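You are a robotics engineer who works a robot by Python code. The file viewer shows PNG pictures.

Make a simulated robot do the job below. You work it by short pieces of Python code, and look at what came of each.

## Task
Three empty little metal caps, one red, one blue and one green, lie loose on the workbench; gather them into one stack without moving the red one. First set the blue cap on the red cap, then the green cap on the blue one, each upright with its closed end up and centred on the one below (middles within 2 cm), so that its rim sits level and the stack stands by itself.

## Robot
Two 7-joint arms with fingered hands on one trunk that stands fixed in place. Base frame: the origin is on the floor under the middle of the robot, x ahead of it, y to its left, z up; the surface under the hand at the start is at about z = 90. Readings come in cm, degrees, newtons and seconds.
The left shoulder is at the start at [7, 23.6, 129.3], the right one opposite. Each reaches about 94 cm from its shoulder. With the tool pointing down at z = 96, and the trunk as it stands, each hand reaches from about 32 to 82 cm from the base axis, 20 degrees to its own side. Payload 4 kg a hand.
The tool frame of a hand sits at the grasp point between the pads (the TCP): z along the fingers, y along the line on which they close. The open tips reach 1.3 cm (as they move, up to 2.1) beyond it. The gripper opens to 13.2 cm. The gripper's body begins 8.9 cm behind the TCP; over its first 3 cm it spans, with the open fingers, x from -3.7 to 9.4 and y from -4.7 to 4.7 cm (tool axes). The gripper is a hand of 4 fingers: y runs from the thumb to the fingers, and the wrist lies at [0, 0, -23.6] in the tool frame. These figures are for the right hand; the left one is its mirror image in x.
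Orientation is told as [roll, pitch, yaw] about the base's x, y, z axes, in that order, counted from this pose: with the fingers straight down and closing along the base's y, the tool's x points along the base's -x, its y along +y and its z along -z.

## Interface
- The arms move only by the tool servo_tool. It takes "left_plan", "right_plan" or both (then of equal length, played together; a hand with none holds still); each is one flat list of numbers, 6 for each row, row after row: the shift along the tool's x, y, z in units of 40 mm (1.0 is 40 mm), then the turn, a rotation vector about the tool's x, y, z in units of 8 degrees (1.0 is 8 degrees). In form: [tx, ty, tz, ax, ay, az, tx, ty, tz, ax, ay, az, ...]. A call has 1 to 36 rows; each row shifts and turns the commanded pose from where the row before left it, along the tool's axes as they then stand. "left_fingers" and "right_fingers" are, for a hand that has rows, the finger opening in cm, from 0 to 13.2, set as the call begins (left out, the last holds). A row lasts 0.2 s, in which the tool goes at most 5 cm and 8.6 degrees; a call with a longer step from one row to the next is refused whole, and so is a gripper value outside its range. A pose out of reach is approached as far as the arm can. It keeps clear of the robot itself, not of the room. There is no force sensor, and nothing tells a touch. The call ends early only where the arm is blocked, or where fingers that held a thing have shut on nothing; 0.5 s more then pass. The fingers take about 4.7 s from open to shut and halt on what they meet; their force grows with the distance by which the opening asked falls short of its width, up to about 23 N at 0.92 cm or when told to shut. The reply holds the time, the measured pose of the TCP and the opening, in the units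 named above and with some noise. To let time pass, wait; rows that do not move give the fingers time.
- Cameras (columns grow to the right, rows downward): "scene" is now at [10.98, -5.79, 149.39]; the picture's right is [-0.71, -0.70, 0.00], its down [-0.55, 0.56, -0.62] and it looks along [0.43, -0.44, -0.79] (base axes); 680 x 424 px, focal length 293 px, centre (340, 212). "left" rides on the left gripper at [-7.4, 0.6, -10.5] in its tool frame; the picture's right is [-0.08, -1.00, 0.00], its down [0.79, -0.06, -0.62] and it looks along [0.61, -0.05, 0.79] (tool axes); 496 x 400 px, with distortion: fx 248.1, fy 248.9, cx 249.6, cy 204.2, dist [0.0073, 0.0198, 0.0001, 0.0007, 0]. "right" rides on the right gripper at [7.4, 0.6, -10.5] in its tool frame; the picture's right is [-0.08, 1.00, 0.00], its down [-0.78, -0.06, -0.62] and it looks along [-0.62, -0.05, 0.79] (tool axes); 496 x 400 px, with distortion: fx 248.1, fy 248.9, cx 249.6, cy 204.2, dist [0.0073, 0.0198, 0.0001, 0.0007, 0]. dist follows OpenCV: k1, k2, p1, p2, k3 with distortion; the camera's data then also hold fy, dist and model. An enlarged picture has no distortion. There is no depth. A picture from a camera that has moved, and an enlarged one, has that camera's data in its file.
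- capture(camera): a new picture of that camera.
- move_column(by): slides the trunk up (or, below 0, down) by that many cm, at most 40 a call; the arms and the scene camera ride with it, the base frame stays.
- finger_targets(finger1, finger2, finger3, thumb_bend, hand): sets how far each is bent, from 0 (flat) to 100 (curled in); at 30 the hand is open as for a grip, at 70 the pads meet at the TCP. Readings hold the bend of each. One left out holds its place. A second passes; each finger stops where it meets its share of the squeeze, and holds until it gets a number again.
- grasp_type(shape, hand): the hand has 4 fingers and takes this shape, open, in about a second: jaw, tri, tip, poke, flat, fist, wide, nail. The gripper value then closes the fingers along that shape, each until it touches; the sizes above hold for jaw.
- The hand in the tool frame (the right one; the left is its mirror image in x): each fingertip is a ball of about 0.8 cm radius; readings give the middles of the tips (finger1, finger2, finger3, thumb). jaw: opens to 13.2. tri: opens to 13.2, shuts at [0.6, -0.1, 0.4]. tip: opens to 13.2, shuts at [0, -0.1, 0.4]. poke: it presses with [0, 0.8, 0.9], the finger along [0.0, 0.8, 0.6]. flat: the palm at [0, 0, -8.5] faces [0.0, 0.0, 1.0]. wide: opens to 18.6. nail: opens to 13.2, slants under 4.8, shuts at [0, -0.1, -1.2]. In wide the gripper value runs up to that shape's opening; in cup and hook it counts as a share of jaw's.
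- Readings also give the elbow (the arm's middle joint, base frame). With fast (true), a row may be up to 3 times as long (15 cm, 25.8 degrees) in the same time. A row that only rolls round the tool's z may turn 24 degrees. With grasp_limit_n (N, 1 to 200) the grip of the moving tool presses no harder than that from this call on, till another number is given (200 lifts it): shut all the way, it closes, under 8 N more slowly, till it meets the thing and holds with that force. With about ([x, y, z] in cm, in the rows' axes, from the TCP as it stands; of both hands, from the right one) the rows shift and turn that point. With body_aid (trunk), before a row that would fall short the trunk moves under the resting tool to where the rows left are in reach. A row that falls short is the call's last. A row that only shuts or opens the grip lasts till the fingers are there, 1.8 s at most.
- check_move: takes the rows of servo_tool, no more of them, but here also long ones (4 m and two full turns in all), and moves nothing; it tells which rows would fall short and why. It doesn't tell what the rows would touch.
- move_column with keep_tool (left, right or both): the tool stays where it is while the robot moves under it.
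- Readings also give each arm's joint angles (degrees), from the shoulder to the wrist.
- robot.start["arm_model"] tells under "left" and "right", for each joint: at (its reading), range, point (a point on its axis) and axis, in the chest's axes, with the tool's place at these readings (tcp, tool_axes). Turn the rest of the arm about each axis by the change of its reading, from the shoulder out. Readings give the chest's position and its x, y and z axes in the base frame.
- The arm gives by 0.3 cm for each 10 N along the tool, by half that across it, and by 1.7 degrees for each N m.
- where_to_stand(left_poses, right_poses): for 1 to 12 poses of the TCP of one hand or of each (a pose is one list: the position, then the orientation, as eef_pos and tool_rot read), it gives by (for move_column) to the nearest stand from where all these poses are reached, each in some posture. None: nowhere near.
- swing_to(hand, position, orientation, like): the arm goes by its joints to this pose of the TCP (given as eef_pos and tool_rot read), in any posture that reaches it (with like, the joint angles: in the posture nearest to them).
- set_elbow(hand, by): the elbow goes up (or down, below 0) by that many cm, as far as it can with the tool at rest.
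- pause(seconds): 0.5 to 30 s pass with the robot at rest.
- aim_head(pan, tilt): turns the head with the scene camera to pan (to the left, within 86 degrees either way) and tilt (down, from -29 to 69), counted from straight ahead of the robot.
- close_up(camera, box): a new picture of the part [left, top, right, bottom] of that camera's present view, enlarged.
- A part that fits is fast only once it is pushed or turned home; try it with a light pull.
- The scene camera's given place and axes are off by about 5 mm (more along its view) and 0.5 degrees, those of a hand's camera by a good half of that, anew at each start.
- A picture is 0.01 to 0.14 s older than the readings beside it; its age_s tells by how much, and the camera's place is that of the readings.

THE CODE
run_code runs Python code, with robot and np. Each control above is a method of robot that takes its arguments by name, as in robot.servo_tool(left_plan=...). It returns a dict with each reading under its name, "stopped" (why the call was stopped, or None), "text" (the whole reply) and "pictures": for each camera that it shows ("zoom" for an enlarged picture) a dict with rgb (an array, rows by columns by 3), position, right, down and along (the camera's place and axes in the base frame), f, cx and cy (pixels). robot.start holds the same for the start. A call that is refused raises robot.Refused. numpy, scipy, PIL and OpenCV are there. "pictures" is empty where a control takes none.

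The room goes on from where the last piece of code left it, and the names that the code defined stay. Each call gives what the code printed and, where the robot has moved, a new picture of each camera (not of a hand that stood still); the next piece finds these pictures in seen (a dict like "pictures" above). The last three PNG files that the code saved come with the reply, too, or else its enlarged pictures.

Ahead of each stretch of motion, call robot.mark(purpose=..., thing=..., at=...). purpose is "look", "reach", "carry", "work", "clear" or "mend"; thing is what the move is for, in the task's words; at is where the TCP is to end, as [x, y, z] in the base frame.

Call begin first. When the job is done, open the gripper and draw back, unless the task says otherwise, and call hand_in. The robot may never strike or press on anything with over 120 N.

Request:
begin()

```text
The code runs in /workdir/runs/start0.
time: 0.0
left_eef_pos: [57.63, -0.4, 119.71]
left_tool_rot: [0.1, 0.1, 0.0]
left_gripper_width: 13.18
left_shape: jaw
left_bend: [30.0, 30.0, 30.0, 30.0]
left_fingertips: [[-2.33, 7.37, 0.51], [-0.02, 7.43, 0.48], [2.32, 7.4, 0.42], [-0.08, -7.58, 0.4]]
left_joint angles: [131.0, -2.3, -121.2, 69.6, -75.8, 49.2, -113.5]
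left_elbow: [33.86, 19.45, 150.56]
right_eef_pos: [47.92, -50.04, 109.86]
right_tool_rot: [0.0, 0.1, 0.0]
right_gripper_width: 13.2
right_shape: jaw
right_bend: [30.0, 30.0, 30.0, 30.0]
right_fingertips: [[2.31, 7.37, 0.47], [-0.04, 7.44, 0.48], [-2.33, 7.45, 0.49], [0.04, -7.49, 0.36]]
right_joint angles: [-24.1, 128.9, 11.1, 98.2, -66.0, 31.9, 27.4]
right_elbow: [18.85, -50.42, 148.53]
trunk travel left (down, up): [-77.2, 16.8]
chest position: [0.38, -0.22, 129.31]
chest axes: [[1.0, 0.0, -0.0035], [0.0, 1.0, 0.0019], [0.0035, -0.0019, 1.0]]
head pan, tilt: [-45.3, 51.7]
at 0 s; pictures: scene, right, left
```

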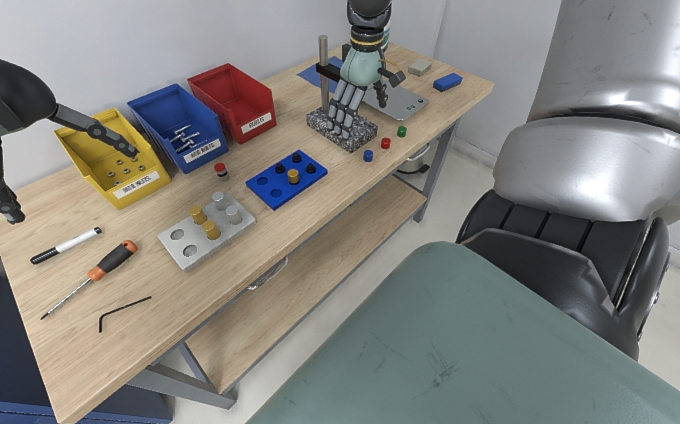

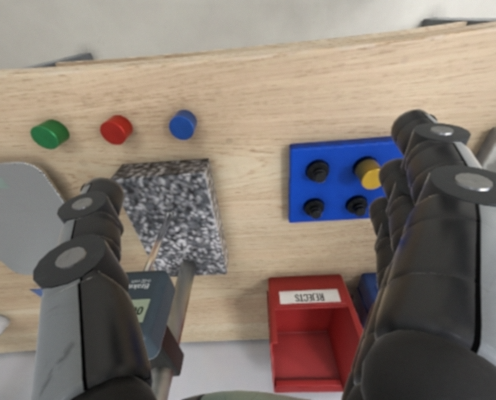

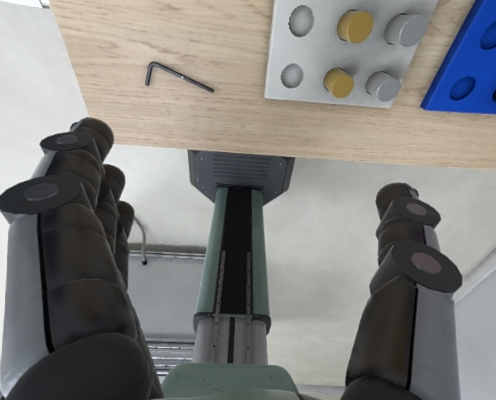

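```python
from PIL import Image
S=robot.start
print(S.keys())
for k,p in S['pictures'].items():
    print(k,{a:(b if a!='rgb' else b.shape) for a,b in p.items()})
z1=robot.close_up(camera='scene',box=[340,105,440,175])
z2=robot.close_up(camera='right',box=[10,70,230,200])
z3=robot.close_up(camera='scene',box=[280,20,480,180])
for i,z in enumerate([z1,z2,z3]):
    p=z['pictures']['zoom'];print({a:(b if a!='rgb' else b.shape) for a,b in p.items()})
    Image.fromarray(p['rgb']).save(f'z{i}.png')
print(S['arm_model'])
```

```text
dict_keys(['stopped', 'text', 'time', 'left_eef_pos', 'left_tool_rot', 'left_gripper_width', 'left_shape', 'left_bend', 'left_fingertips', 'left_joint angles', 'left_elbow', 'right_eef_pos', 'right_tool_rot', 'right_gripper_width', 'right_shape', 'right_bend', 'right_fingertips', 'right_joint angles', 'right_elbow', 'trunk travel left (down, up)', 'chest position', 'chest axes', 'head pan, tilt', 'pictures', 'arm_model'])
scene {'position': array([ 10.98,  -5.79, 149.39]), 'right': array([-0.7104, -0.7037,  0.0011]), 'down': array([-0.5544,  0.5587, -0.6168]), 'along': array([ 0.4334, -0.4388, -0.7871]), 'f': 292.7, 'cx': 340.0, 'cy': 212.0, 'age_s': 0.112, 'rgb': (424, 680, 3)}
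right {'position': array([ 40.62, -49.46, 120.31]), 'right': array([0.0764, 0.9971, 0.0019]), 'down': array([ 0.7852, -0.0614,  0.6162]), 'along': array([ 0.6145, -0.0456, -0.7876]), 'f': 248.1, 'cx': 249.6, 'cy': 204.2, 'fy': 248.9, 'dist': array([0.0073, 0.0198, 0.0001, 0.0007, 0.    ]), 'model': 'radial', 'age_s': 0.116, 'rgb': (400, 496, 3)}
left {'position': array([ 65.05,   0.21, 130.13]), 'right': array([ 0.0764, -0.9971, -0.003 ]), 'down': array([-0.784 , -0.0619,  0.6176]), 'along': array([-0.616 , -0.0449, -0.7865]), 'f': 248.1, 'cx': 249.6, 'cy': 204.2, 'fy': 248.9, 'dist': array([0.0073, 0.0198, 0.0001, 0.0007, 0.    ]), 'model': 'radial', 'age_s': 0.102, 'rgb': (400, 496, 3)}
{'position': array([ 10.98,  -5.79, 149.39]), 'right': array([-0.7104, -0.7037,  0.0011]), 'down': array([-0.5544,  0.5587, -0.6168]), 'along': array([ 0.4334, -0.4388, -0.7871]), 'f': 1773.0, 'cx': 37.1, 'cy': 648.1, 'age_s': 0.112, 'rgb': (424, 680, 3)}
{'position': array([ 40.62, -49.46, 120.31]), 'right': array([0.0764, 0.9971, 0.0019]), 'down': array([ 0.7852, -0.0614,  0.6162]), 'along': array([ 0.6145, -0.0456, -0.7876]), 'f': 571.9, 'cx': 541.0, 'cy': 355.4, 'age_s': 0.116, 'rgb': (394, 496, 3)}
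{'position': array([ 10.98,  -5.79, 149.39]), 'right': array([-0.7104, -0.7037,  0.0011]), 'down': array([-0.5544,  0.5587, -0.6168]), 'along': array([ 0.4334, -0.4388, -0.7871]), 'f': 775.7, 'cx': 234.0, 'cy': 508.8, 'age_s': 0.112, 'rgb': (424, 680, 3)}
{'left': {'at': [130.95, -2.28, -121.2, 69.57, -75.75, 49.2, -113.5], 'range': [[-66.0, 170.0], [-23.0, 147.0], [-147.0, 147.0], [2.0, 144.0], [-84.0, 84.0], [-115.0, 115.0], [-172.0, 172.0]], 'point': [[6.55, 16.47, 0.02], [6.55, 23.8, 0.01], [14.39, 23.39, 6.86], [33.68, 19.77, 21.56], [51.18, -2.24, 19.59], [56.66, 0.11, 14.48], [56.69, 0.1, 8.98]], 'axis': [[0.0, -1.0, 0.0019], [-0.6581, 0.0014, 0.753], [-0.7524, 0.0386, -0.6576], [0.5784, 0.5165, -0.6314], [-0.595, -0.2625, -0.7597], [-0.3986, 0.9171, -0.0047], [-0.0056, 0.0027, 1.0]], 'slides': [False, False, False, False, False, False, False], 'tcp': [56.79, 0.05, -9.15], 'tool_axes': [[-1.0, 0.0002, -0.0056], [0.0003, 1.0, -0.0027], [0.0056, -0.0027, -1.0]]}, 'right': {'at': [-24.08, 128.91, 11.08, 98.17, -66.04, 31.93, 27.42], 'range': [[-66.0, 170.0], [-23.0, 147.0], [-147.0, 147.0], [2.0, 144.0], [-84.0, 84.0], [-115.0, 115.0], [-172.0, 172.0]], 'point': [[6.55, -15.98, 0.08], [6.55, -23.31, 0.1], [9.2, -31.4, 6.1], [18.39, -49.92, 19.28], [45.16, -45.85, 11.43], [47.11, -49.55, 4.79], [47.14, -49.57, -0.71]], 'axis': [[0.0, -1.0, 0.0019], [-0.9144, 0.0008, 0.4048], [0.2543, -0.777, 0.5759], [0.1333, 0.6179, 0.7749], [0.3877, -0.7521, 0.533], [0.8876, 0.4605, 0.0041], [0.0058, -0.0024, -1.0]], 'slides': [False, False, False, False, False, False, False], 'tcp': [47.25, -49.61, -18.84], 'tool_axes': [[-1.0, 0.0, -0.0058], [0.0, 1.0, -0.0024], [0.0058, -0.0024, -1.0]]}}
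at 0 s; pictures: z0.png, z1.png, z2.png
```

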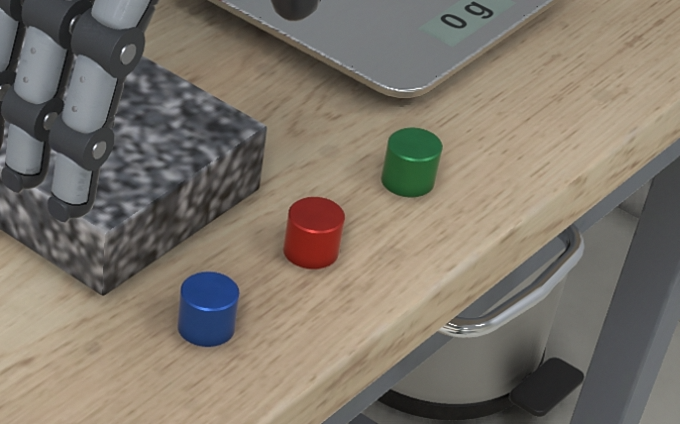

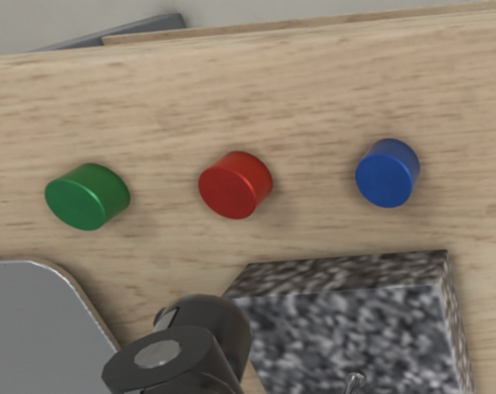

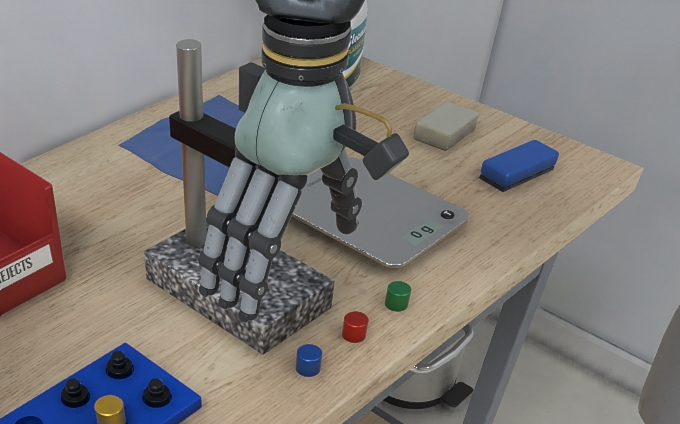

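```python
import cv2
def ray(p,u,v):
    if 'dist' in p:
        K=np.array([[p['f'],0,p['cx']],[0,p['fy'],p['cy']],[0,0,1]])
        x,y=cv2.undistortPoints(np.array([[[u,v]]],float),K,np.array(p['dist'])).ravel()
    else:
        x,y=(u-p['cx'])/p['f'],(v-p['cy'])/p['f']
    d=p['along']+x*p['right']+y*p['down']
    return np.array(p['position'],float),d/np.linalg.norm(d)
def tri(*rs):
    A=np.zeros((3,3));b=np.zeros(3)
    for o,d in rs:
        M=np.eye(3)-np.outer(d,d);A+=M;b+=M@o
    x=np.linalg.solve(A,b)
    return x,[np.linalg.norm(np.cross(x-o,d)) for o,d in rs]
def onz(p,u,v,z):
    o,d=ray(p,u,v);return o+d*(z-o[2])/d[2]
def proj(p,X):
    X=np.atleast_2d(X)-p['position']
    c=np.stack([X@p['right'],X@p['down'],X@p['along']],1)
    if 'dist' in p:
        K=np.array([[p['f'],0,p['cx']],[0,p['fy'],p['cy']],[0,0,1]])
        return cv2.projectPoints(c,np.zeros(3),np.zeros(3),K,np.array(p['dist']))[0][:,0]
    return np.stack([p['cx']+p['f']*c[:,0]/c[:,2],p['cy']+p['f']*c[:,1]/c[:,2]],1)
np.set_printoptions(precision=2,suppress=True)
a=z1['pictures']['zoom'];b=z2['pictures']['zoom']
for n,ua,ub in [('blue',(209.5,291),(384,181)),('red',(316,214),(227,193)),('green',(413,144),(74,204)),('granite top near-right',(266,126),(224,296)),('gr top near-left',(103,231),(446,284)),('gr bottom left',(104,293),(447,251)),('gr bottom right',(260,186),(248,264))]:
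    print(n,tri(ray(a,*ua),ray(b,*ub)))
zs={}
for n,box in dict(blue=[163,105,203,145],red=[96,110,136,150],green=[28,113,72,153]).items():
    zs[n]=robot.close_up(camera='right',box=box)['pictures']['zoom']
Image.fromarray(np.hstack([zs[n]['rgb'] for n in zs])).save('a.png')
ss={}
for n,box in dict(blue=[353,145,383,166],red=[371,133,401,154],green=[386,121,416,142]).items():
    ss[n]=robot.close_up(camera='scene',box=box)['pictures']['zoom']
Image.fromarray(np.hstack([ss[n]['rgb'] for n in ss])).save('b.png')
print([ (zs[n]['f'],zs[n]['rgb'].shape) for n in zs],[ (ss[n]['f'],ss[n]['rgb'].shape) for n in zs])
```

```text
blue (array([ 50.27, -57.35,  94.34]), [np.float64(0.25019645199875484), np.float64(0.25019645199876134)])
red (array([ 49.84, -64.36,  95.21]), [np.float64(0.14672441595224894), np.float64(0.1467244159522449)])
green (array([ 49.39, -70.94,  96.05]), [np.float64(0.006885625080052587), np.float64(0.006885625080057869)])
granite top near-right (array([ 53.76, -64.97,  97.85]), [np.float64(0.2228341932509508), np.float64(0.22283419325095358)])
gr top near-left (array([ 54.95, -55.02,  96.37]), [np.float64(0.3483089613236593), np.float64(0.3483089613236284)])
gr bottom left (array([ 55.26, -55.57,  92.19]), [np.float64(0.30237658515648275), np.float64(0.3023765851564762)])
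gr bottom right (array([ 54.37, -65.87,  93.55]), [np.float64(0.1922283074831829), np.float64(0.19222830748316638)])
[(2463.5, (394, 496, 3)), (2463.5, (394, 496, 3)), (2463.5, (394, 496, 3))] [(4683.3, (424, 680, 3)), (4683.3, (424, 680, 3)), (4683.3, (424, 680, 3))]
at 0 s; pictures: a.png
```

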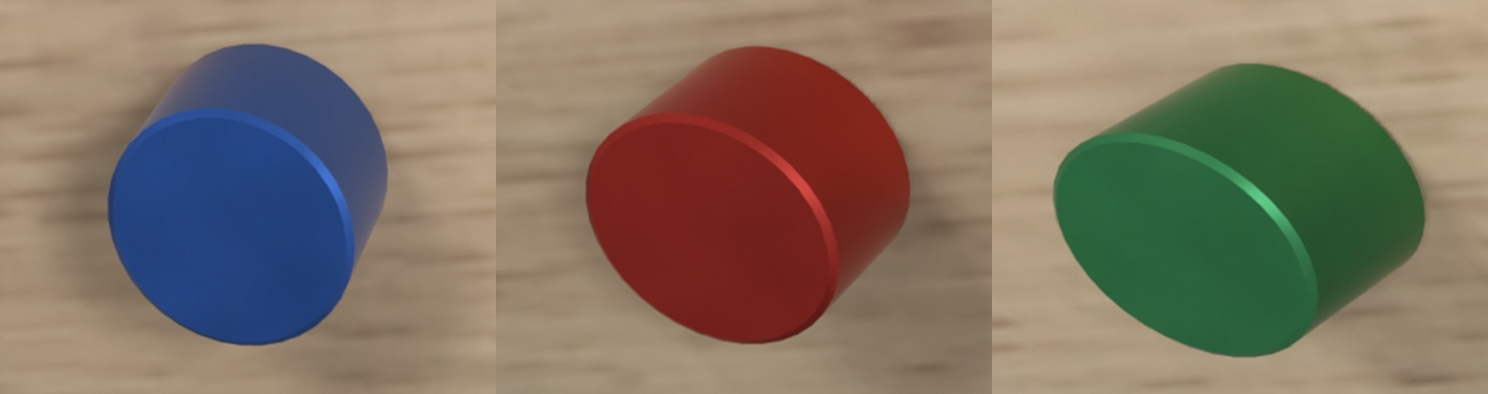

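```python
def cu(c,box): return robot.close_up(camera=c,box=box)['pictures']['zoom']
s1=cu('scene',[230,140,340,215]); s2=cu('scene',[80,180,270,340])
r1=cu('right',[270,120,410,240]); l1=cu('left',[130,0,330,130]); l2=cu('left',[346,0,496,130])
r2=cu('right',[255,260,375,360])
Image.fromarray(np.hstack([s1['rgb'],s2['rgb']])).save('a.png')
Image.fromarray(np.hstack([r1['rgb'],l1['rgb'],l2['rgb']])).save('c.png')
Image.fromarray(np.hstack([ss[n]['rgb'][:,170:510] for n in ss])).save('b.png')
```

```text
at 0 s; pictures: a.png, c.png, b.png
```

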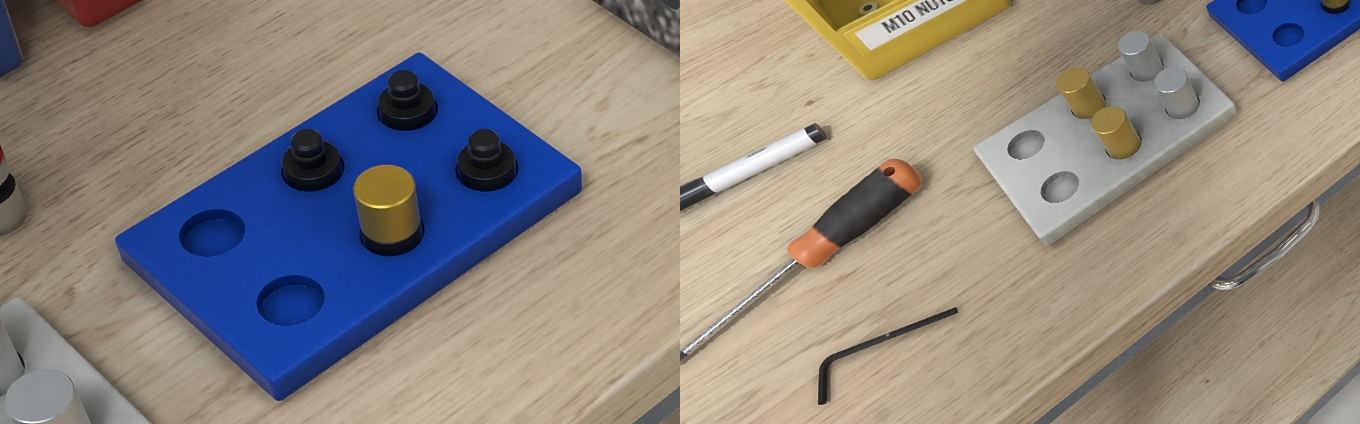

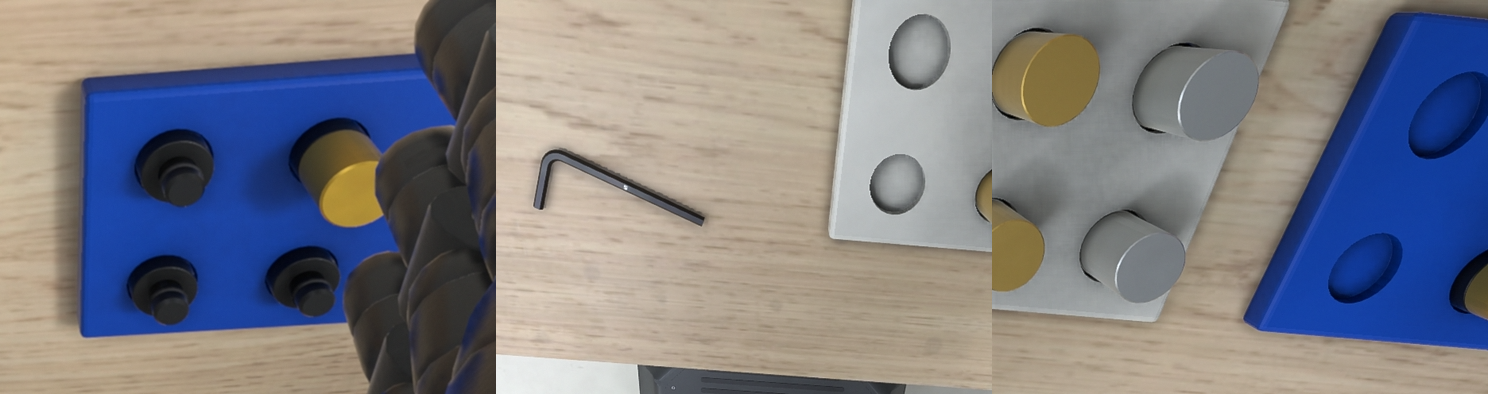

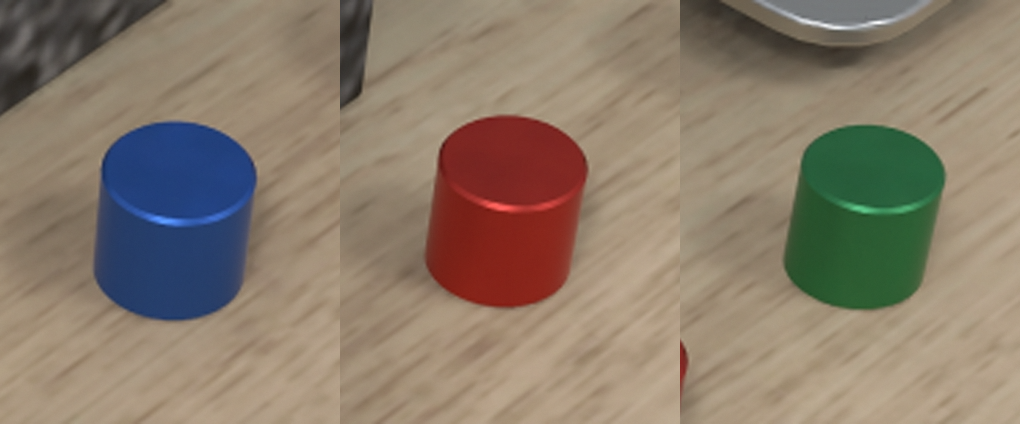

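```python
from scipy.optimize import least_squares
from scipy.spatial.transform import Rotation as Rot
def corr(p,e):
    # e: rotvec(deg) and shift (cm), in camera axes
    B=np.stack([p['right'],p['down'],p['along']],1)
    B2=B@Rot.from_rotvec(np.radians(e[:3])).as_matrix()
    q=dict(p);q['right'],q['down'],q['along']=B2.T;q['position']=np.array(p['position'])+B@e[3:]
    return q
# name, zgroup, dz, obs
pts=[
('hexL','T',0.2,[('s',s2,956-680,310.5),('l',l1,703-496,222)]),
('hexS','T',0.2,[('s',s2,822-680,402),('l',l1,538.5-496,208)]),
('g1','G',0,[('s',s2,1026-680,144.5),('l',l1,919.5-496,52)]),
('g2','G',0,[('s',s2,1060-680,187),('l',l1,897.5-496,184)]),
('c1','C',0,[('s',s2,1134-680,42.5),('l',l2,1218-992,94)]),
('c2','C',0,[('s',s2,1171-680,79),('l',l2,1150.5-992,266)]),
('c3','C',0,[('s',s2,1072.5-680,80),('l',l2,1062-992,79)]),
('h1','B',0,[('s',s1,212,232.5),('l',l2,1449-992,115)]),
('h2','B',0,[('s',s1,290.5,300.5),('l',l2,1366-992,268)]),
('bc','T',0,[('s',s1,279,402),('l',l2,1243-992,320)]),
('bc2','B',0,[('s',s1,581,168),('r',r1,86,93)]),
('bc2b','T',0,[('s',s1,582,188),('r',r1,83,78)]),
('bc3','B',0,[('s',s1,419,52),('r',r1,81,337)]),
('k1','K',0,[('s',s1,484,139),('r',r1,183,189)]),
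('k2','K',0,[('s',s1,403,79.5),('r',r1,171,309)]),
('k3','K',0,[('s',s1,306,139),('r',r1,317,302)]),
('gold','Y',0,[('s',s1,384.5,187),('r',r1,353,193)]),
('blue','P',0,[('s',ss['blue'],179+170,173),('r',zs['blue'],231,228)]),
('red','P',0,[('s',ss['red'],513.5-340+170,164),('r',zs['red'],712-496,229)]),
('green','P',0,[('s',ss['green'],872.5-680+170,169.5),('r',zs['green'],1186-992,245)]),
('gr1','R',0,[('s',a,266,126),('r',b,224,296)]),
('gr3','T',0,[('s',a,104,293),('r',b,447,251)]),
('gr4','T',0,[('s',a,260,186),('r',b,248,264)]),
]
groups=sorted({p[1] for p in pts})
def res(x):
    E={'s':x[0:6],'r':x[6:12],'l':x[12:18]}
    Z=dict(zip(groups,x[18:18+len(groups)]));XY=x[18+len(groups):].reshape(-1,2)
    r=[]
    for (n,g,dz,obs),xy in zip(pts,XY):
        X=np.array([*xy,Z[g]+dz])
        for c,p,u,v in obs:
            r+=list((proj(corr(p,E[c]),X)[0]-[u,v])/p['f']/0.0012)
    r+=list(E['s']/[.35,.35,.35,.35,.35,.6])+list(E['r']/[.22,.22,.22,.2,.2,.35])+list(E['l']/[.22,.22,.22,.2,.2,.35])
    return np.array(r)
x0=np.r_[np.zeros(18),[92]*len(groups),np.ravel([onz(p[3][0][1],*p[3][0][2:],92)[:2] for p in pts])]
o=least_squares(res,x0,loss='soft_l1')
x=o.x;sd=np.sqrt(np.diag(np.linalg.inv(o.jac.T@o.jac)))
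print(x[:18].reshape(3,6));print(dict(zip(groups,x[18:].round(2))),sd[18:18+len(groups)])
for p,xy,rr in zip(pts,x[18+len(groups):].reshape(-1,2),res(x)[:-18].reshape(-1,4)):print(p[0],xy,rr)
```

```text
[[-0.43  0.08  0.01  0.05  0.16  0.44]
 [-0.04 -0.07  0.12 -0.05  0.11  0.12]
 [-0.08 -0.02 -0.04 -0.06  0.08  0.07]]
{'B': np.float64(91.92), 'C': np.float64(95.7), 'G': np.float64(91.99), 'K': np.float64(94.06), 'P': np.float64(92.38), 'R': np.float64(94.67), 'T': np.float64(90.39), 'Y': np.float64(94.91)} [0.3  0.28 0.31 0.3  0.36 0.51 0.3  0.3 ]
hexL [54.74  5.03] [-0.52 -0.72  0.01  0.37]
hexS [54.79 14.76] [ 0.22  0.39  0.04 -0.22]
g1 [63.97 -6.04] [ 0.16  0.18 -0.01 -0.07]
g2 [57.97 -6.03] [-0.16 -0.14  0.03  0.08]
c1 [ 63.99 -18.06] [-0.24  0.14  0.11  0.06]
c2 [ 57.98 -18.08] [-0.33  0.44  0.24  0.07]
c3 [ 64.  -12.1] [ 0.74 -0.57 -0.36 -0.11]
h1 [ 63.93 -30.04] [-0.09  0.56  0.14  0.01]
h2 [ 57.93 -30.12] [ 0.57 -0.25 -0.25 -0.22]
bc [ 54.79 -26.63] [-0.22 -0.3  -0.01  0.15]
bc2 [ 54.65 -45.49] [ 1.14 -0.09  0.24  0.21]
bc2b [ 54.75 -45.42] [-0.11  0.95 -0.16  0.11]
bc3 [ 66.99 -45.46] [-0.15 -0.57  0.04 -0.2 ]
k1 [ 57.81 -42.08] [ 0.37 -0.32  0.16  0.06]
k2 [ 63.75 -42.02] [0.27 0.36 0.03 0.19]
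k3 [ 63.84 -35.98] [-0.34  0.22 -0.16 -0.1 ]
gold [ 57.93 -36.12] [0.08 0.09 0.01 0.05]
blue [ 50.9  -58.14] [-0.07  0.2  -0.05  0.03]
red [ 50.89 -66.2 ] [ 0.08 -0.16  0.04 -0.02]
green [ 50.89 -74.24] [ 0.37 -0.26  0.11 -0.01]
gr1 [ 55.49 -67.33] [-0.12 -0.04 -0.02 -0.03]
gr3 [ 56.01 -56.14] [-0.94  0.01 -0.2  -0.17]
gr4 [ 55.91 -67.97] [-0.47  0.11 -0.13 -0.06]
at 0 s; pictures: none, as the robot has not moved
```

```python
Es,Er,El=x[0:6].copy(),x[6:12].copy(),x[12:18].copy()
def mask(rgb,n):
    h=cv2.cvtColor(cv2.GaussianBlur(rgb,(0,0),0.8),cv2.COLOR_RGB2HSV).astype(int)
    R,G,B=[cv2.GaussianBlur(rgb,(0,0),0.8)[...,i].astype(int) for i in range(3)]
    if n=='blue': m=(B>R+12)&(h[...,1]>60)
    if n=='red': m=(R>1.65*G)&(R>60)
    if n=='green': m=(G>R+8)&(G>B+8)&(h[...,1]>70)
    return m.astype(np.uint8)
def outline(p,n):
    m=mask(p['rgb'],n);cs,_=cv2.findContours(m,cv2.RETR_EXTERNAL,cv2.CHAIN_APPROX_NONE)
    c=max(cs,key=cv2.contourArea)[:,0].astype(float)
    return c[::max(1,len(c)//80)]
th=np.linspace(0,2*np.pi,90,endpoint=False)
def cyl(c,r,h,ch=0.07):
    ring=lambda rr,z:np.stack([c[0]+rr*np.cos(th),c[1]+rr*np.sin(th),np.full_like(th,z)],1)
    return np.vstack([ring(r,c[2]),ring(r,c[2]+h-ch),ring(r-ch,c[2]+h)])
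from scipy.spatial import ConvexHull
def sil(p,X,pts2):
    H=ConvexHull(proj(p,X)).equations
    return (pts2@H[:,:2].T+H[:,2]).max(1)
for n,y in dict(blue=-58.1,red=-66.2,green=-74.2).items():
    oa,ob=outline(zs[n],n),outline(ss[n],n)
    def f(v):
        return np.r_[sil(corr(zs[n],Er),cyl([v[0],v[1],90.1],v[2],v[3]),oa),sil(corr(ss[n],Es),cyl([v[4],v[5],90.1],v[2],v[3]),ob)]
    o=least_squares(f,[50.9,y,1.4,2.4,50.9,y],loss='soft_l1');print(n,o.x,np.std(o.fun))
q1=cu('right',[90,190,230,400]);q2=cu('scene',[0,40,160,230]);q3=cu('scene',[300,25,420,155])
Image.fromarray(q1['rgb']).save('a.png');Image.fromarray(np.hstack([q2['rgb'],q3['rgb']])).save('b.png')
```

```text
blue [ 50.92 -58.14   1.37   2.41  50.91 -58.14] 3.519449459505325
red [ 50.91 -66.17   1.37   2.42  50.88 -66.13] 1.1028081257798015
green [ 50.9  -74.21   1.37   2.4   50.87 -74.14] 0.8750302521745519
at 0 s; pictures: a.png, b.png
```

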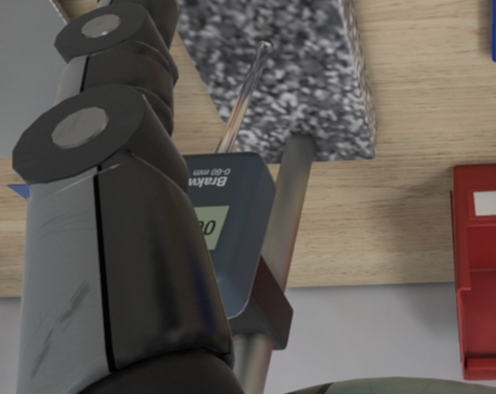

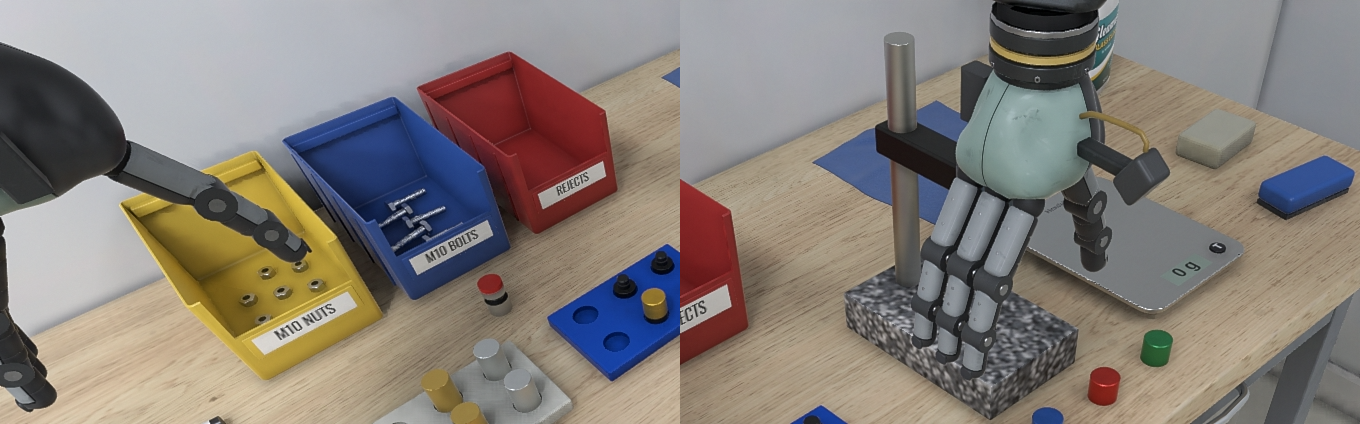

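```python
def onplane(p,u,v,ax,val):
    o,d=ray(p,u,v);return o+d*(val-o[ax])/d[ax]
Q1=corr(q1,Er);Q3=corr(q3,Es)
print('probe tip',onplane(Q1,264,45,1,-62),'probe top',onplane(Q1,224,152,1,-62),'col base',onz(Q1,299,140,94.3))
def Rtool(rpy): return Rot.from_euler('xyz',rpy,degrees=True).as_matrix()@np.diag([-1,1,-1])
tcp=np.array(S['right_eef_pos']);R0=Rtool(S['right_tool_rot'])
for n,u,v,xx in [('f1 mid',322,289,3.3),('f1 dist',307,341,3.3),('f1 tip',291,369,2.3),('th mid',417,201,1.1),('th dist',424,241,1.1),('th tip',414,260,0)]:
    print(n,R0.T@(onplane(Q3,u,v,0,tcp[0]-xx)-tcp))
print('scale corner',onz(corr(a,Es),402,92,91.5))
def rows(state,poses):
    p=np.array(state['right_eef_pos'],float);R=Rtool(state['right_tool_rot']);out=[]
    for P,Rn in poses:
        out+=list(R.T@(P-p)/4)+list(Rot.from_matrix(R.T@Rn).as_rotvec(degrees=True)/8);p,R=P,Rn
    return [float(v) for v in out]
from scipy.spatial.transform import Slerp
from math import comb
def path(state,ctrl,rpy,n,rot=(0,1)):
    # Bezier curve through control points, eased in time
    C=np.array([state['right_eef_pos']]+list(ctrl),float);k=len(C)-1
    u=np.linspace(0,1,400);B=sum(comb(k,i)*(u**i*(1-u)**(k-i))[:,None]*C[i] for i in range(k+1))
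    L=np.r_[0,np.cumsum(np.linalg.norm(np.diff(B,axis=0),axis=1))];L/=L[-1]
    sl=Slerp([0,1],Rot.from_matrix([Rtool(state['right_tool_rot']),Rtool(rpy)]))
    out=[]
    for t in np.arange(1,n+1)/n:
        s=t*t*(3-2*t)
        w=float(np.clip((s-rot[0])/(rot[1]-rot[0]),0,1))
        out.append((np.array([np.interp(s,L,B[:,i]) for i in range(3)]),sl(w).as_matrix()))
    return out
def show(r):
    print({k:r[k] for k in ['stopped','time','right_eef_pos','right_tool_rot','right_gripper_width','right_bend','right_fingertips','right_joint angles','right_elbow','chest position']})
W=[([50.9,-58.1,99],0),([50.9,-58.1,92.5],0),([50.9,-58.1,97],0),([50.9,-66.2,97],0),([50.9,-66.2,95],0),([50.9,-66.2,99],0),([50.9,-74.2,99],0),([50.9,-74.2,92.5],0),([50.9,-74.2,100],0),([50.9,-66.2,97.3],0),([48,-66.2,108],0)]
print(robot.check_move(right_plan=rows(S,[(np.array(p),Rtool([0,0,y])) for p,y in W]))['text'])
```

```text
probe tip [ 61.48 -62.    94.75] probe top [ 61.67 -62.   103.77] col base [ 72.57 -62.2   94.3 ]
f1 mid [ 3.31  5.98 -5.17]
f1 dist [ 3.3   7.17 -2.02]
f1 tip [2.3  7.52 0.5 ]
th mid [ 1.11 -5.68 -5.31]
th dist [ 1.1  -7.12 -1.78]
th tip [-0.   -7.77  0.48]
scale corner [ 54.8 -78.4  91.5]
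right hand would fall short: row 8 (row 8: joint 1 at its end (1 is at the shoulder); short by 3.9 cm and 0.0 degrees; another posture of the arm reaches the last pose; with body_aid the robot looks for a place from which the rows are in reach)
right fingertips at the last pose, as now bent (base frame): [[45.7, -58.7, 107.6], [48.0, -58.7, 107.6], [50.3, -58.7, 107.6], [48.0, -73.6, 107.7]]
at 0 s; pictures: scene
```

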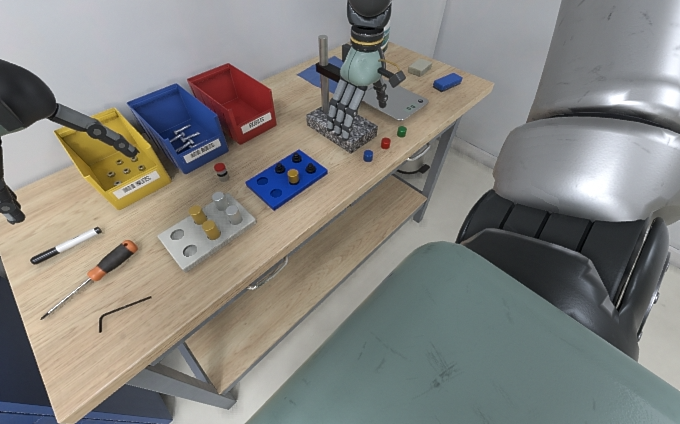

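```python
for yw in [0,30,-30]:
    print(yw,robot.where_to_stand(right_poses=[[50.9,-58.1,92.5,0,0,0],[50.9,-66.2,95,0,0,0],[50.9,-74.2,92.3,0,0,yw],[50.9,-74.2,100,0,0,yw],[50.9,-66.2,97.3,0,0,yw]])['text'])
for yw in [0,20,45,-20,-45,-90]:
    WW=W[:6]+[([50.9,-74.2,99],yw),([50.9,-74.2,92.3],yw)]
    print(yw,robot.check_move(right_plan=rows(S,[(np.array(p),Rtool([0,0,y])) for p,y in WW]))['text'].split('\n')[0])
M=S['arm_model']['right']
def fk(q,st=S,dz=0):
    T=np.eye(4);P=[]
    for i in range(7):
        ax=np.array(M['axis'][i]);ax/=np.linalg.norm(ax);pt=np.array(M['point'][i])
        P.append(T[:3,:3]@pt+T[:3,3])
        Ri=Rot.from_rotvec(ax*np.radians(q[i]-M['at'][i])).as_matrix()
        Ti=np.eye(4);Ti[:3,:3]=Ri;Ti[:3,3]=pt-Ri@pt;T=T@Ti
    C=np.array(st['chest axes']).T;c=np.array(st['chest position'])+[0,0,dz]
    return c+C@(T[:3,:3]@M['tcp']+T[:3,3]),C@T[:3,:3]@np.array(M['tool_axes']).T,[c+C@p for p in P]
print(fk(S['right_joint angles'])[:2])
lo,hi=np.array(M['range']).T
def ik(P,rpy,q0,dz=0,w=0.002):
    def f(q):
        p,R,_=fk(q,dz=dz);return np.r_[p-P,Rot.from_matrix(R.T@Rtool(rpy)).as_rotvec()*30,w*(q-q0)]
    o=least_squares(f,np.clip(q0,lo+.1,hi-.1),bounds=(lo,hi));return o.x,np.linalg.norm(o.fun[:6])
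for dz in [0,-5,-10,-15]:
    q=np.array(S['right_joint angles'])
    for P in [[50.9,-58.1,92.9],[50.9,-66.2,95.4],[50.9,-74.2,92.9]]:
        q,e=ik(np.array(P),[0,0,0],q,dz);print(dz,P,q,round(e,2),fk(q,dz=dz)[2][3])
```

```text
0 by: -10.0
30 by: -10.0
-30 by: -10.0
0 right hand would fall short: row 8 (row 8: joint 1 at its end (1 is at the shoulder); short by 4.2 cm and 0.0 degrees; another posture of the arm reaches the last pose; with body_aid the robot looks for a place from which the rows are in reach)
20 right hand would fall short: row 8 (row 8: joint 1 at its end (1 is at the shoulder); short by 4.3 cm and 0.0 degrees; another posture of the arm reaches the last pose; with body_aid the robot looks for a place from which the rows are in reach)
45 right hand would fall short: row 8 (row 8: joint 1 at its end (1 is at the shoulder); short by 4.2 cm and 0.0 degrees; another posture of the arm reaches the last pose; with body_aid the robot looks for a place from which the rows are in reach)
-20 right hand would fall short: row 8 (row 8: joint 1 at its end (1 is at the shoulder); short by 4.3 cm and 0.0 degrees; another posture of the arm reaches the last pose; with body_aid the robot looks for a place from which the rows are in reach)
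-45 right hand would fall short: row 8 (row 8: joint 1 at its end (1 is at the shoulder); short by 4.2 cm and 0.0 degrees; another posture of the arm reaches the last pose; with body_aid the robot looks for a place from which the rows are in reach)
-90 right hand would fall short: row 8 (row 8: joint 1 at its end (1 is at the shoulder); short by 4.2 cm and 0.0 degrees; another posture of the arm reaches the last pose; with body_aid the robot looks for a place from which the rows are in reach)
(array([ 47.58, -49.77, 110.19]), array([[-1., -0.,  0.],
       [-0.,  1., -0.],
       [-0., -0., -1.]]))
0 [50.9, -58.1, 92.9] [-55.27 126.92  12.71  77.67 -45.6   28.96  22.35] 0.0 [ 26.28 -50.88 139.03]
0 [50.9, -66.2, 95.4] [-58.29 128.29   7.33  62.05 -43.47  41.19  13.94] 0.0 [ 27.15 -50.54 138.17]
0 [50.9, -74.2, 92.9] [-66.   131.48 -12.25  51.64  -8.93  51.9   33.38] 1.74 [ 28.74 -49.99 135.69]
-5 [50.9, -58.1, 92.9] [-47.47 127.51  10.63  79.3  -50.93  31.37  20.4 ] 0.0 [ 24.95 -50.73 136.67]
-5 [50.9, -66.2, 95.4] [-51.24 129.67   4.51  63.   -48.62  43.77  11.07] 0.0 [ 26.33 -50.11 135.9 ]
-5 [50.9, -74.2, 92.9] [-66.   132.35 -10.79  44.46 -14.72  60.75  28.91] 0.01 [ 29.17 -49.6  130.86]
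-10 [50.9, -58.1, 92.9] [-40.91 129.11   8.84  79.65 -55.79  34.68  18.3 ] 0.0 [ 23.87 -50.18 134.15]
-10 [50.9, -66.2, 95.4] [-45.75 132.06   1.68  62.51 -53.01  47.58   8.22] 0.0 [ 25.84 -49.26 133.38]
-10 [50.9, -74.2, 92.9] [-63.66 132.5   -3.05  39.29 -38.9   63.63   8.77] 0.0 [ 29.24 -49.25 126.89]
-15 [50.9, -58.1, 92.9] [-35.7  131.72   7.16  78.71 -60.07  38.94  15.86] 0.0 [ 23.12 -49.19 131.53]
-15 [50.9, -66.2, 95.4] [-41.87 135.47  -1.64  60.64 -56.38  52.85   5.36] 0.0 [ 25.75 -47.95 130.64]
-15 [50.9, -74.2, 92.9] [-59.09 134.84  -8.11  38.22 -41.3   68.71   6.66] 0.0 [ 29.27 -48.47 124.1 ]
at 0 s; pictures: scene
```

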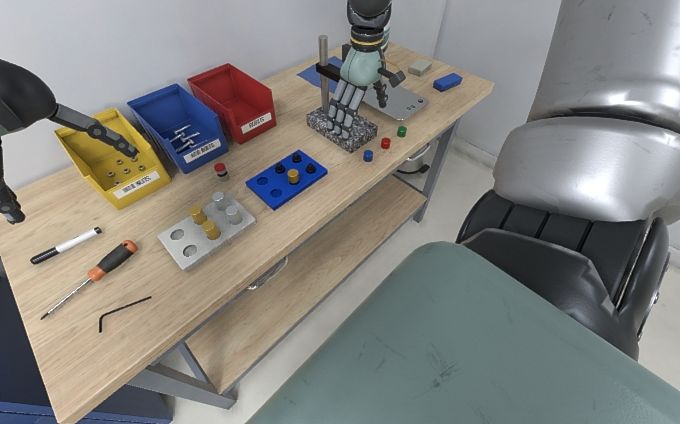

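```python
robot.mark(purpose='reach',thing='blue cap',at=[50.9,-58.1,92.7])
r=robot.move_column(by=-12);show(r);print(r['left_eef_pos'])
WW=[([50.9,-58.1,96.5],0)]+W[1:]
print(robot.check_move(right_plan=rows(r,[(np.array(p),Rtool([0,0,y])) for p,y in WW]))['text'])
caps=dict(blue=np.array([50.9,-58.14,90.1]),red=np.array([50.9,-66.17,90.1]),green=np.array([50.9,-74.2,90.1]))
def zoom_on(cam,X,half_cm=2.6):
    p=robot.capture(camera=cam)['pictures'][cam];u,v=proj(p,X)[0]
    h=half_cm*p['f']/((X-p['position'])@p['along']);H,Wd=p['rgb'].shape[:2]
    if not(0<u<Wd and 0<v<H): return None
    return cu(cam,[int(max(0,u-h)),int(max(0,v-h)),int(min(Wd,u+h)),int(min(H,v+h))])
zs2={n:zoom_on('right',caps[n]+[0,0,1.2]) for n in caps};ss2={n:zoom_on('scene',caps[n]+[0,0,1.2]) for n in caps}
Image.fromarray(np.hstack([p['rgb'] for p in zs2.values() if p is not None])).save('a.png')
```

```text
{'stopped': None, 'time': 2.0, 'right_eef_pos': [47.99, -50.06, 97.98], 'right_tool_rot': [0.0, 0.1, 0.0], 'right_gripper_width': 13.2, 'right_bend': [30.0, 30.0, 30.0, 30.0], 'right_fingertips': [[2.31, 7.37, 0.47], [-0.04, 7.44, 0.48], [-2.33, 7.45, 0.49], [0.04, -7.49, 0.36]], 'right_joint angles': [-24.1, 128.9, 11.2, 98.1, -66.1, 32.0, 27.4], 'right_elbow': [18.57, -50.37, 136.43], 'chest position': [0.36, -0.18, 117.28]}
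[57.63, -0.4, 107.69]
every row is in reach
right fingertips at the last pose, as now bent (base frame): [[45.6, -58.7, 107.5], [47.9, -58.7, 107.5], [50.2, -58.7, 107.5], [47.9, -73.6, 107.6]]
at 2 s; pictures: scene, right, left, a.png
```

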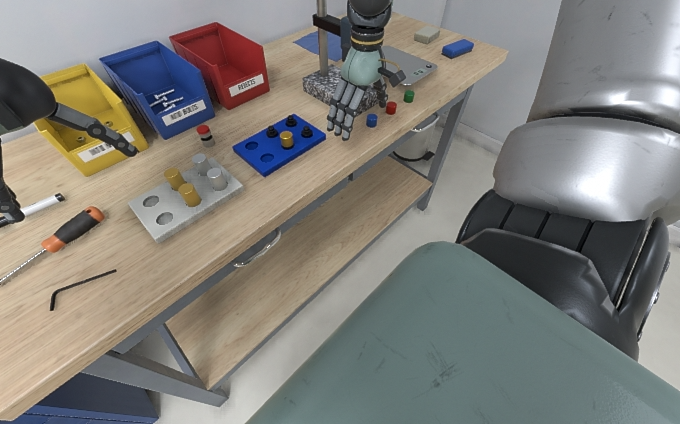

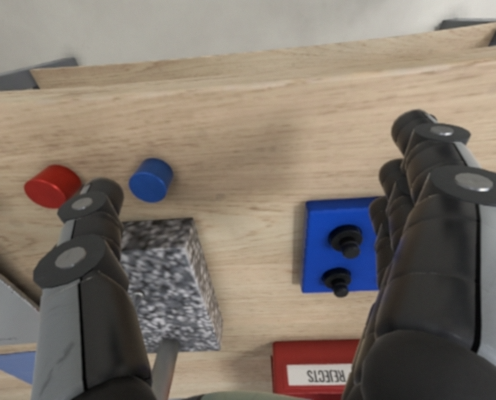

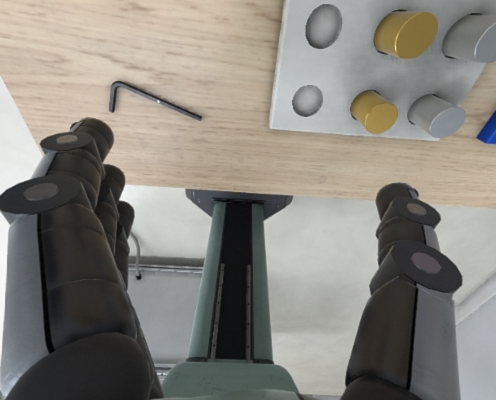

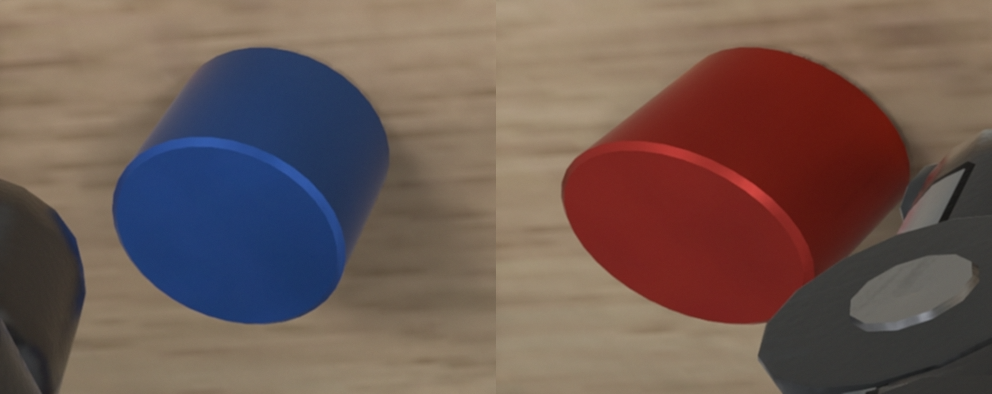

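```python
def mask(rgb,n):
    R,G,B=[cv2.GaussianBlur(rgb,(0,0),0.8)[...,i].astype(int) for i in range(3)]
    if n=='blue': m=(B>R-14)&(B>G-2)&(B>55)
    if n=='red': m=(R>1.6*G)&(R>60)
    if n=='green': m=(G>R)&(G>B+12)
    return cv2.morphologyEx(m.astype(np.uint8),cv2.MORPH_OPEN,np.ones((5,5),np.uint8))
def fitcap(n,views,v0):
    O=[(corr(p,E),outline(p,n)) for p,E in views]
    f=lambda v:np.concatenate([sil(p,cyl(v[:3],v[3],v[4]),o)/p['f']*1000 for p,o in O])
    o=least_squares(f,v0,loss='cauchy');return o.x,np.median(abs(o.fun))
for n in ['blue','red']:
    print(n,fitcap(n,[(zs[n],Er),(zs2[n],Er)],[*caps[n],1.37,2.4]))
robot.mark(purpose='reach',thing='blue cap',at=[50.9,-58.1,92.7])
r=robot.servo_tool(right_plan=rows(r,path(r,[[50.9,-58.1,98],[50.9,-58.1,96]],[0,0,0],12)),right_fingers=4.6);show(r)
zs3={n:zoom_on('right',caps[n]+[0,0,1.2]) for n in ['blue','red']}
sc=zoom_on('scene',np.array([50.9,-60,96]),8)
Image.fromarray(np.hstack([p['rgb'] for p in zs3.values() if p is not None])).save('a.png');Image.fromarray(sc['rgb']).save('b.png')
```

```text
blue (array([ 51.04, -58.24,  89.71,   1.43,   2.44]), np.float64(0.2293288228410294))
red (array([ 50.98, -66.37,  89.78,   1.41,   2.43]), np.float64(0.5415774117729002))
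{'stopped': None, 'time': 5.4, 'right_eef_pos': [50.77, -58.03, 96.06], 'right_tool_rot': [0.0, 0.1, 0.0], 'right_gripper_width': 4.56, 'right_bend': [56.0, 56.0, 56.0, 56.0], 'right_fingertips': [[2.3, 3.1, 0.41], [-0.04, 3.04, 0.57], [-2.28, 3.13, 0.52], [0.0, -3.26, 0.46]], 'right_joint angles': [-33.9, 130.9, 7.5, 80.3, -61.6, 37.9, 15.7], 'right_elbow': [22.47, -49.53, 134.95], 'chest position': [0.41, -0.2, 117.28]}
at 5 s; pictures: scene, right, a.png, b.png
```

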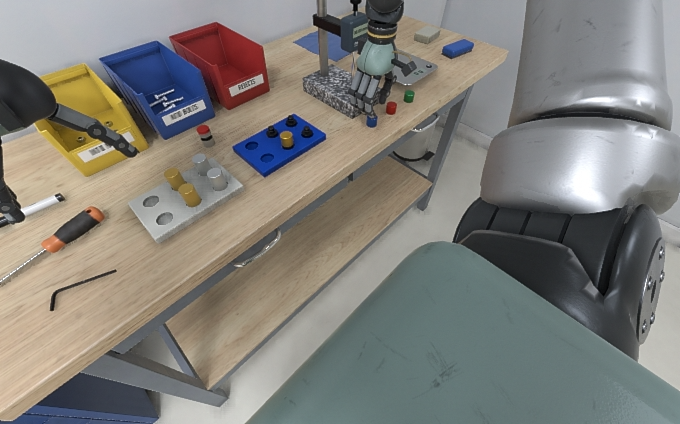

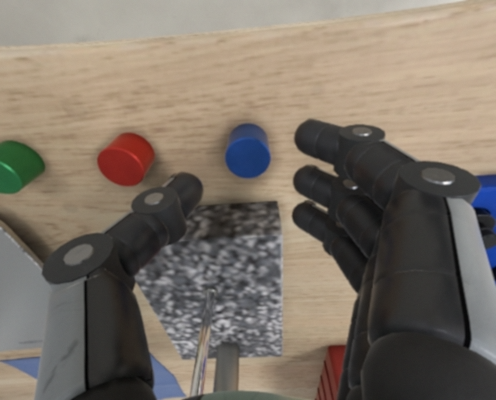

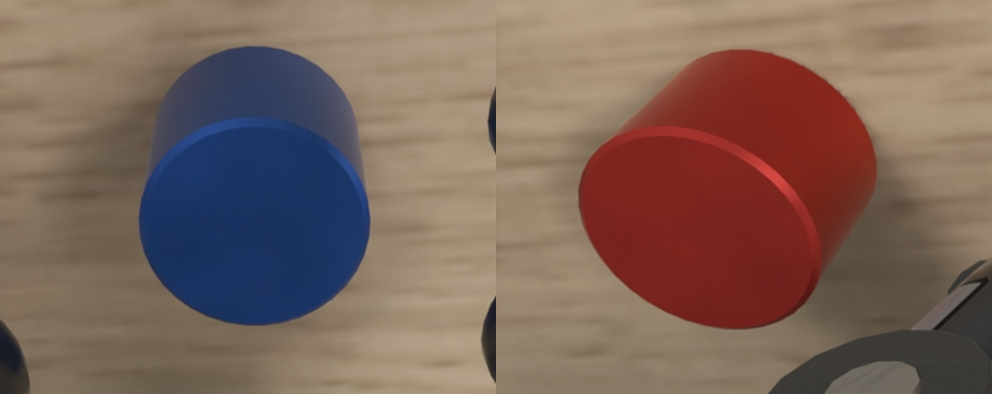

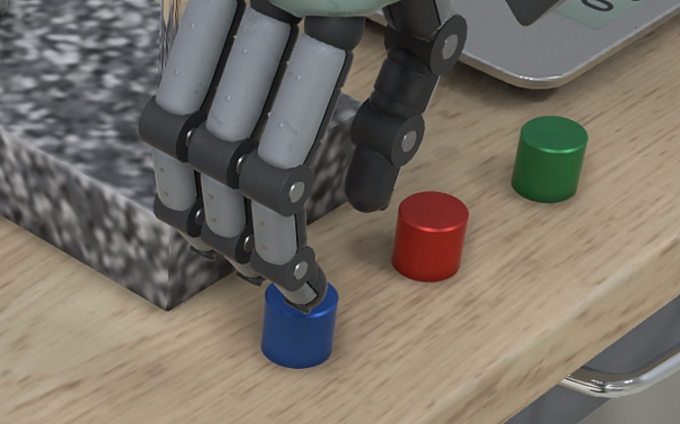

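```python
for n in ['blue','red']:
    print(n,fitcap(n,[(zs[n],Er),(zs2[n],Er),(zs3[n],Er)],[*caps[n],1.37,2.4]))
# joint fit incl. camera errors
V=[]
for D in (zs,zs2,zs3):
    for n,p in D.items():
        if p is not None: V.append(('r',n,p,outline(p,n)))
for D in (ss,ss2):
    for n,p in D.items():
        if p is not None: V.append(('s',n,p,outline(p,n)))
idx=dict(blue=0,red=1,green=2)
def f(v):
    E={'r':v[9:15],'s':v[15:21]};out=[]
    for c,n,p,o in V:
        i=idx[n];out.append(np.tanh(sil(corr(p,E[c]),cyl([v[2*i],v[2*i+1],v[6]],v[7],v[8]),o)/p['f']*1000/2)*2/5)
    return np.r_[np.concatenate(out),(v[9:15]-Er)/[.2,.2,.2,.18,.18,.3],(v[15:21]-Es)/[.2,.2,.2,.3,.3,.4]]
o=least_squares(f,np.r_[50.9,-58.14,50.9,-66.2,50.9,-74.2,90,1.39,2.41,Er,Es]);print(o.x[:9],o.x[9:15],o.x[15:]);print(np.sqrt(np.diag(np.linalg.inv(o.jac.T@o.jac)))[:9])
J=o.x.copy()
tcp=np.array(r['right_eef_pos']);R0=Rtool(r['right_tool_rot']);P=corr(seen['right'],Er)
for n,u,v,xx in [('f1 mid',437,175,3.3),('f1 dist',362,131,3.2),('th mid',78,254,1.1),('th dist',153,198,1.0)]:
    print(n,R0.T@(onplane(P,u,v,0,tcp[0]-xx)-tcp))
t=cu('right',[150,100,350,260]);im=cv2.resize(t['rgb'],None,fx=2,fy=2,interpolation=cv2.INTER_CUBIC)
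for E,col in [(np.zeros(6),(255,255,0)),(J[9:15],(0,255,0))]:
    T=corr(t,E)
    for ft,rad in zip([[2.3,3.09,.5],[0,3.09,.5],[-2.3,3.09,.5],[0,-3.24,.41]],[.8,.8,.8,.9]):
        X=tcp+R0@ft;u,v=proj(T,X)[0];cv2.circle(im,(int(2*u),int(2*v)),int(2*rad*T['f']/((X-T['position'])@T['along'])),col,1)
Image.fromarray(im).save('a.png')
```

```text
blue (array([ 50.95, -58.16,  89.89,   1.43,   2.46]), np.float64(0.49300180044129205))
red (array([ 51.07, -66.53,  89.6 ,   1.43,   2.46]), np.float64(0.7905512374803982))
[ 50.89 -58.17  50.87 -66.28  50.89 -74.36  89.93   1.41   2.39] [ 0.15  0.    0.15 -0.1   0.16  0.07] [-0.41  0.16 -0.03 -0.02  0.34  0.44]
[0.21 0.17 0.21 0.18 0.21 0.19 0.23 0.01 0.04]
f1 mid [ 3.31  5.28 -4.61]
f1 dist [ 3.2   4.58 -1.12]
th mid [ 1.11 -5.82 -4.66]
th dist [ 1.   -4.23 -1.49]
at 5 s; pictures: a.png
```

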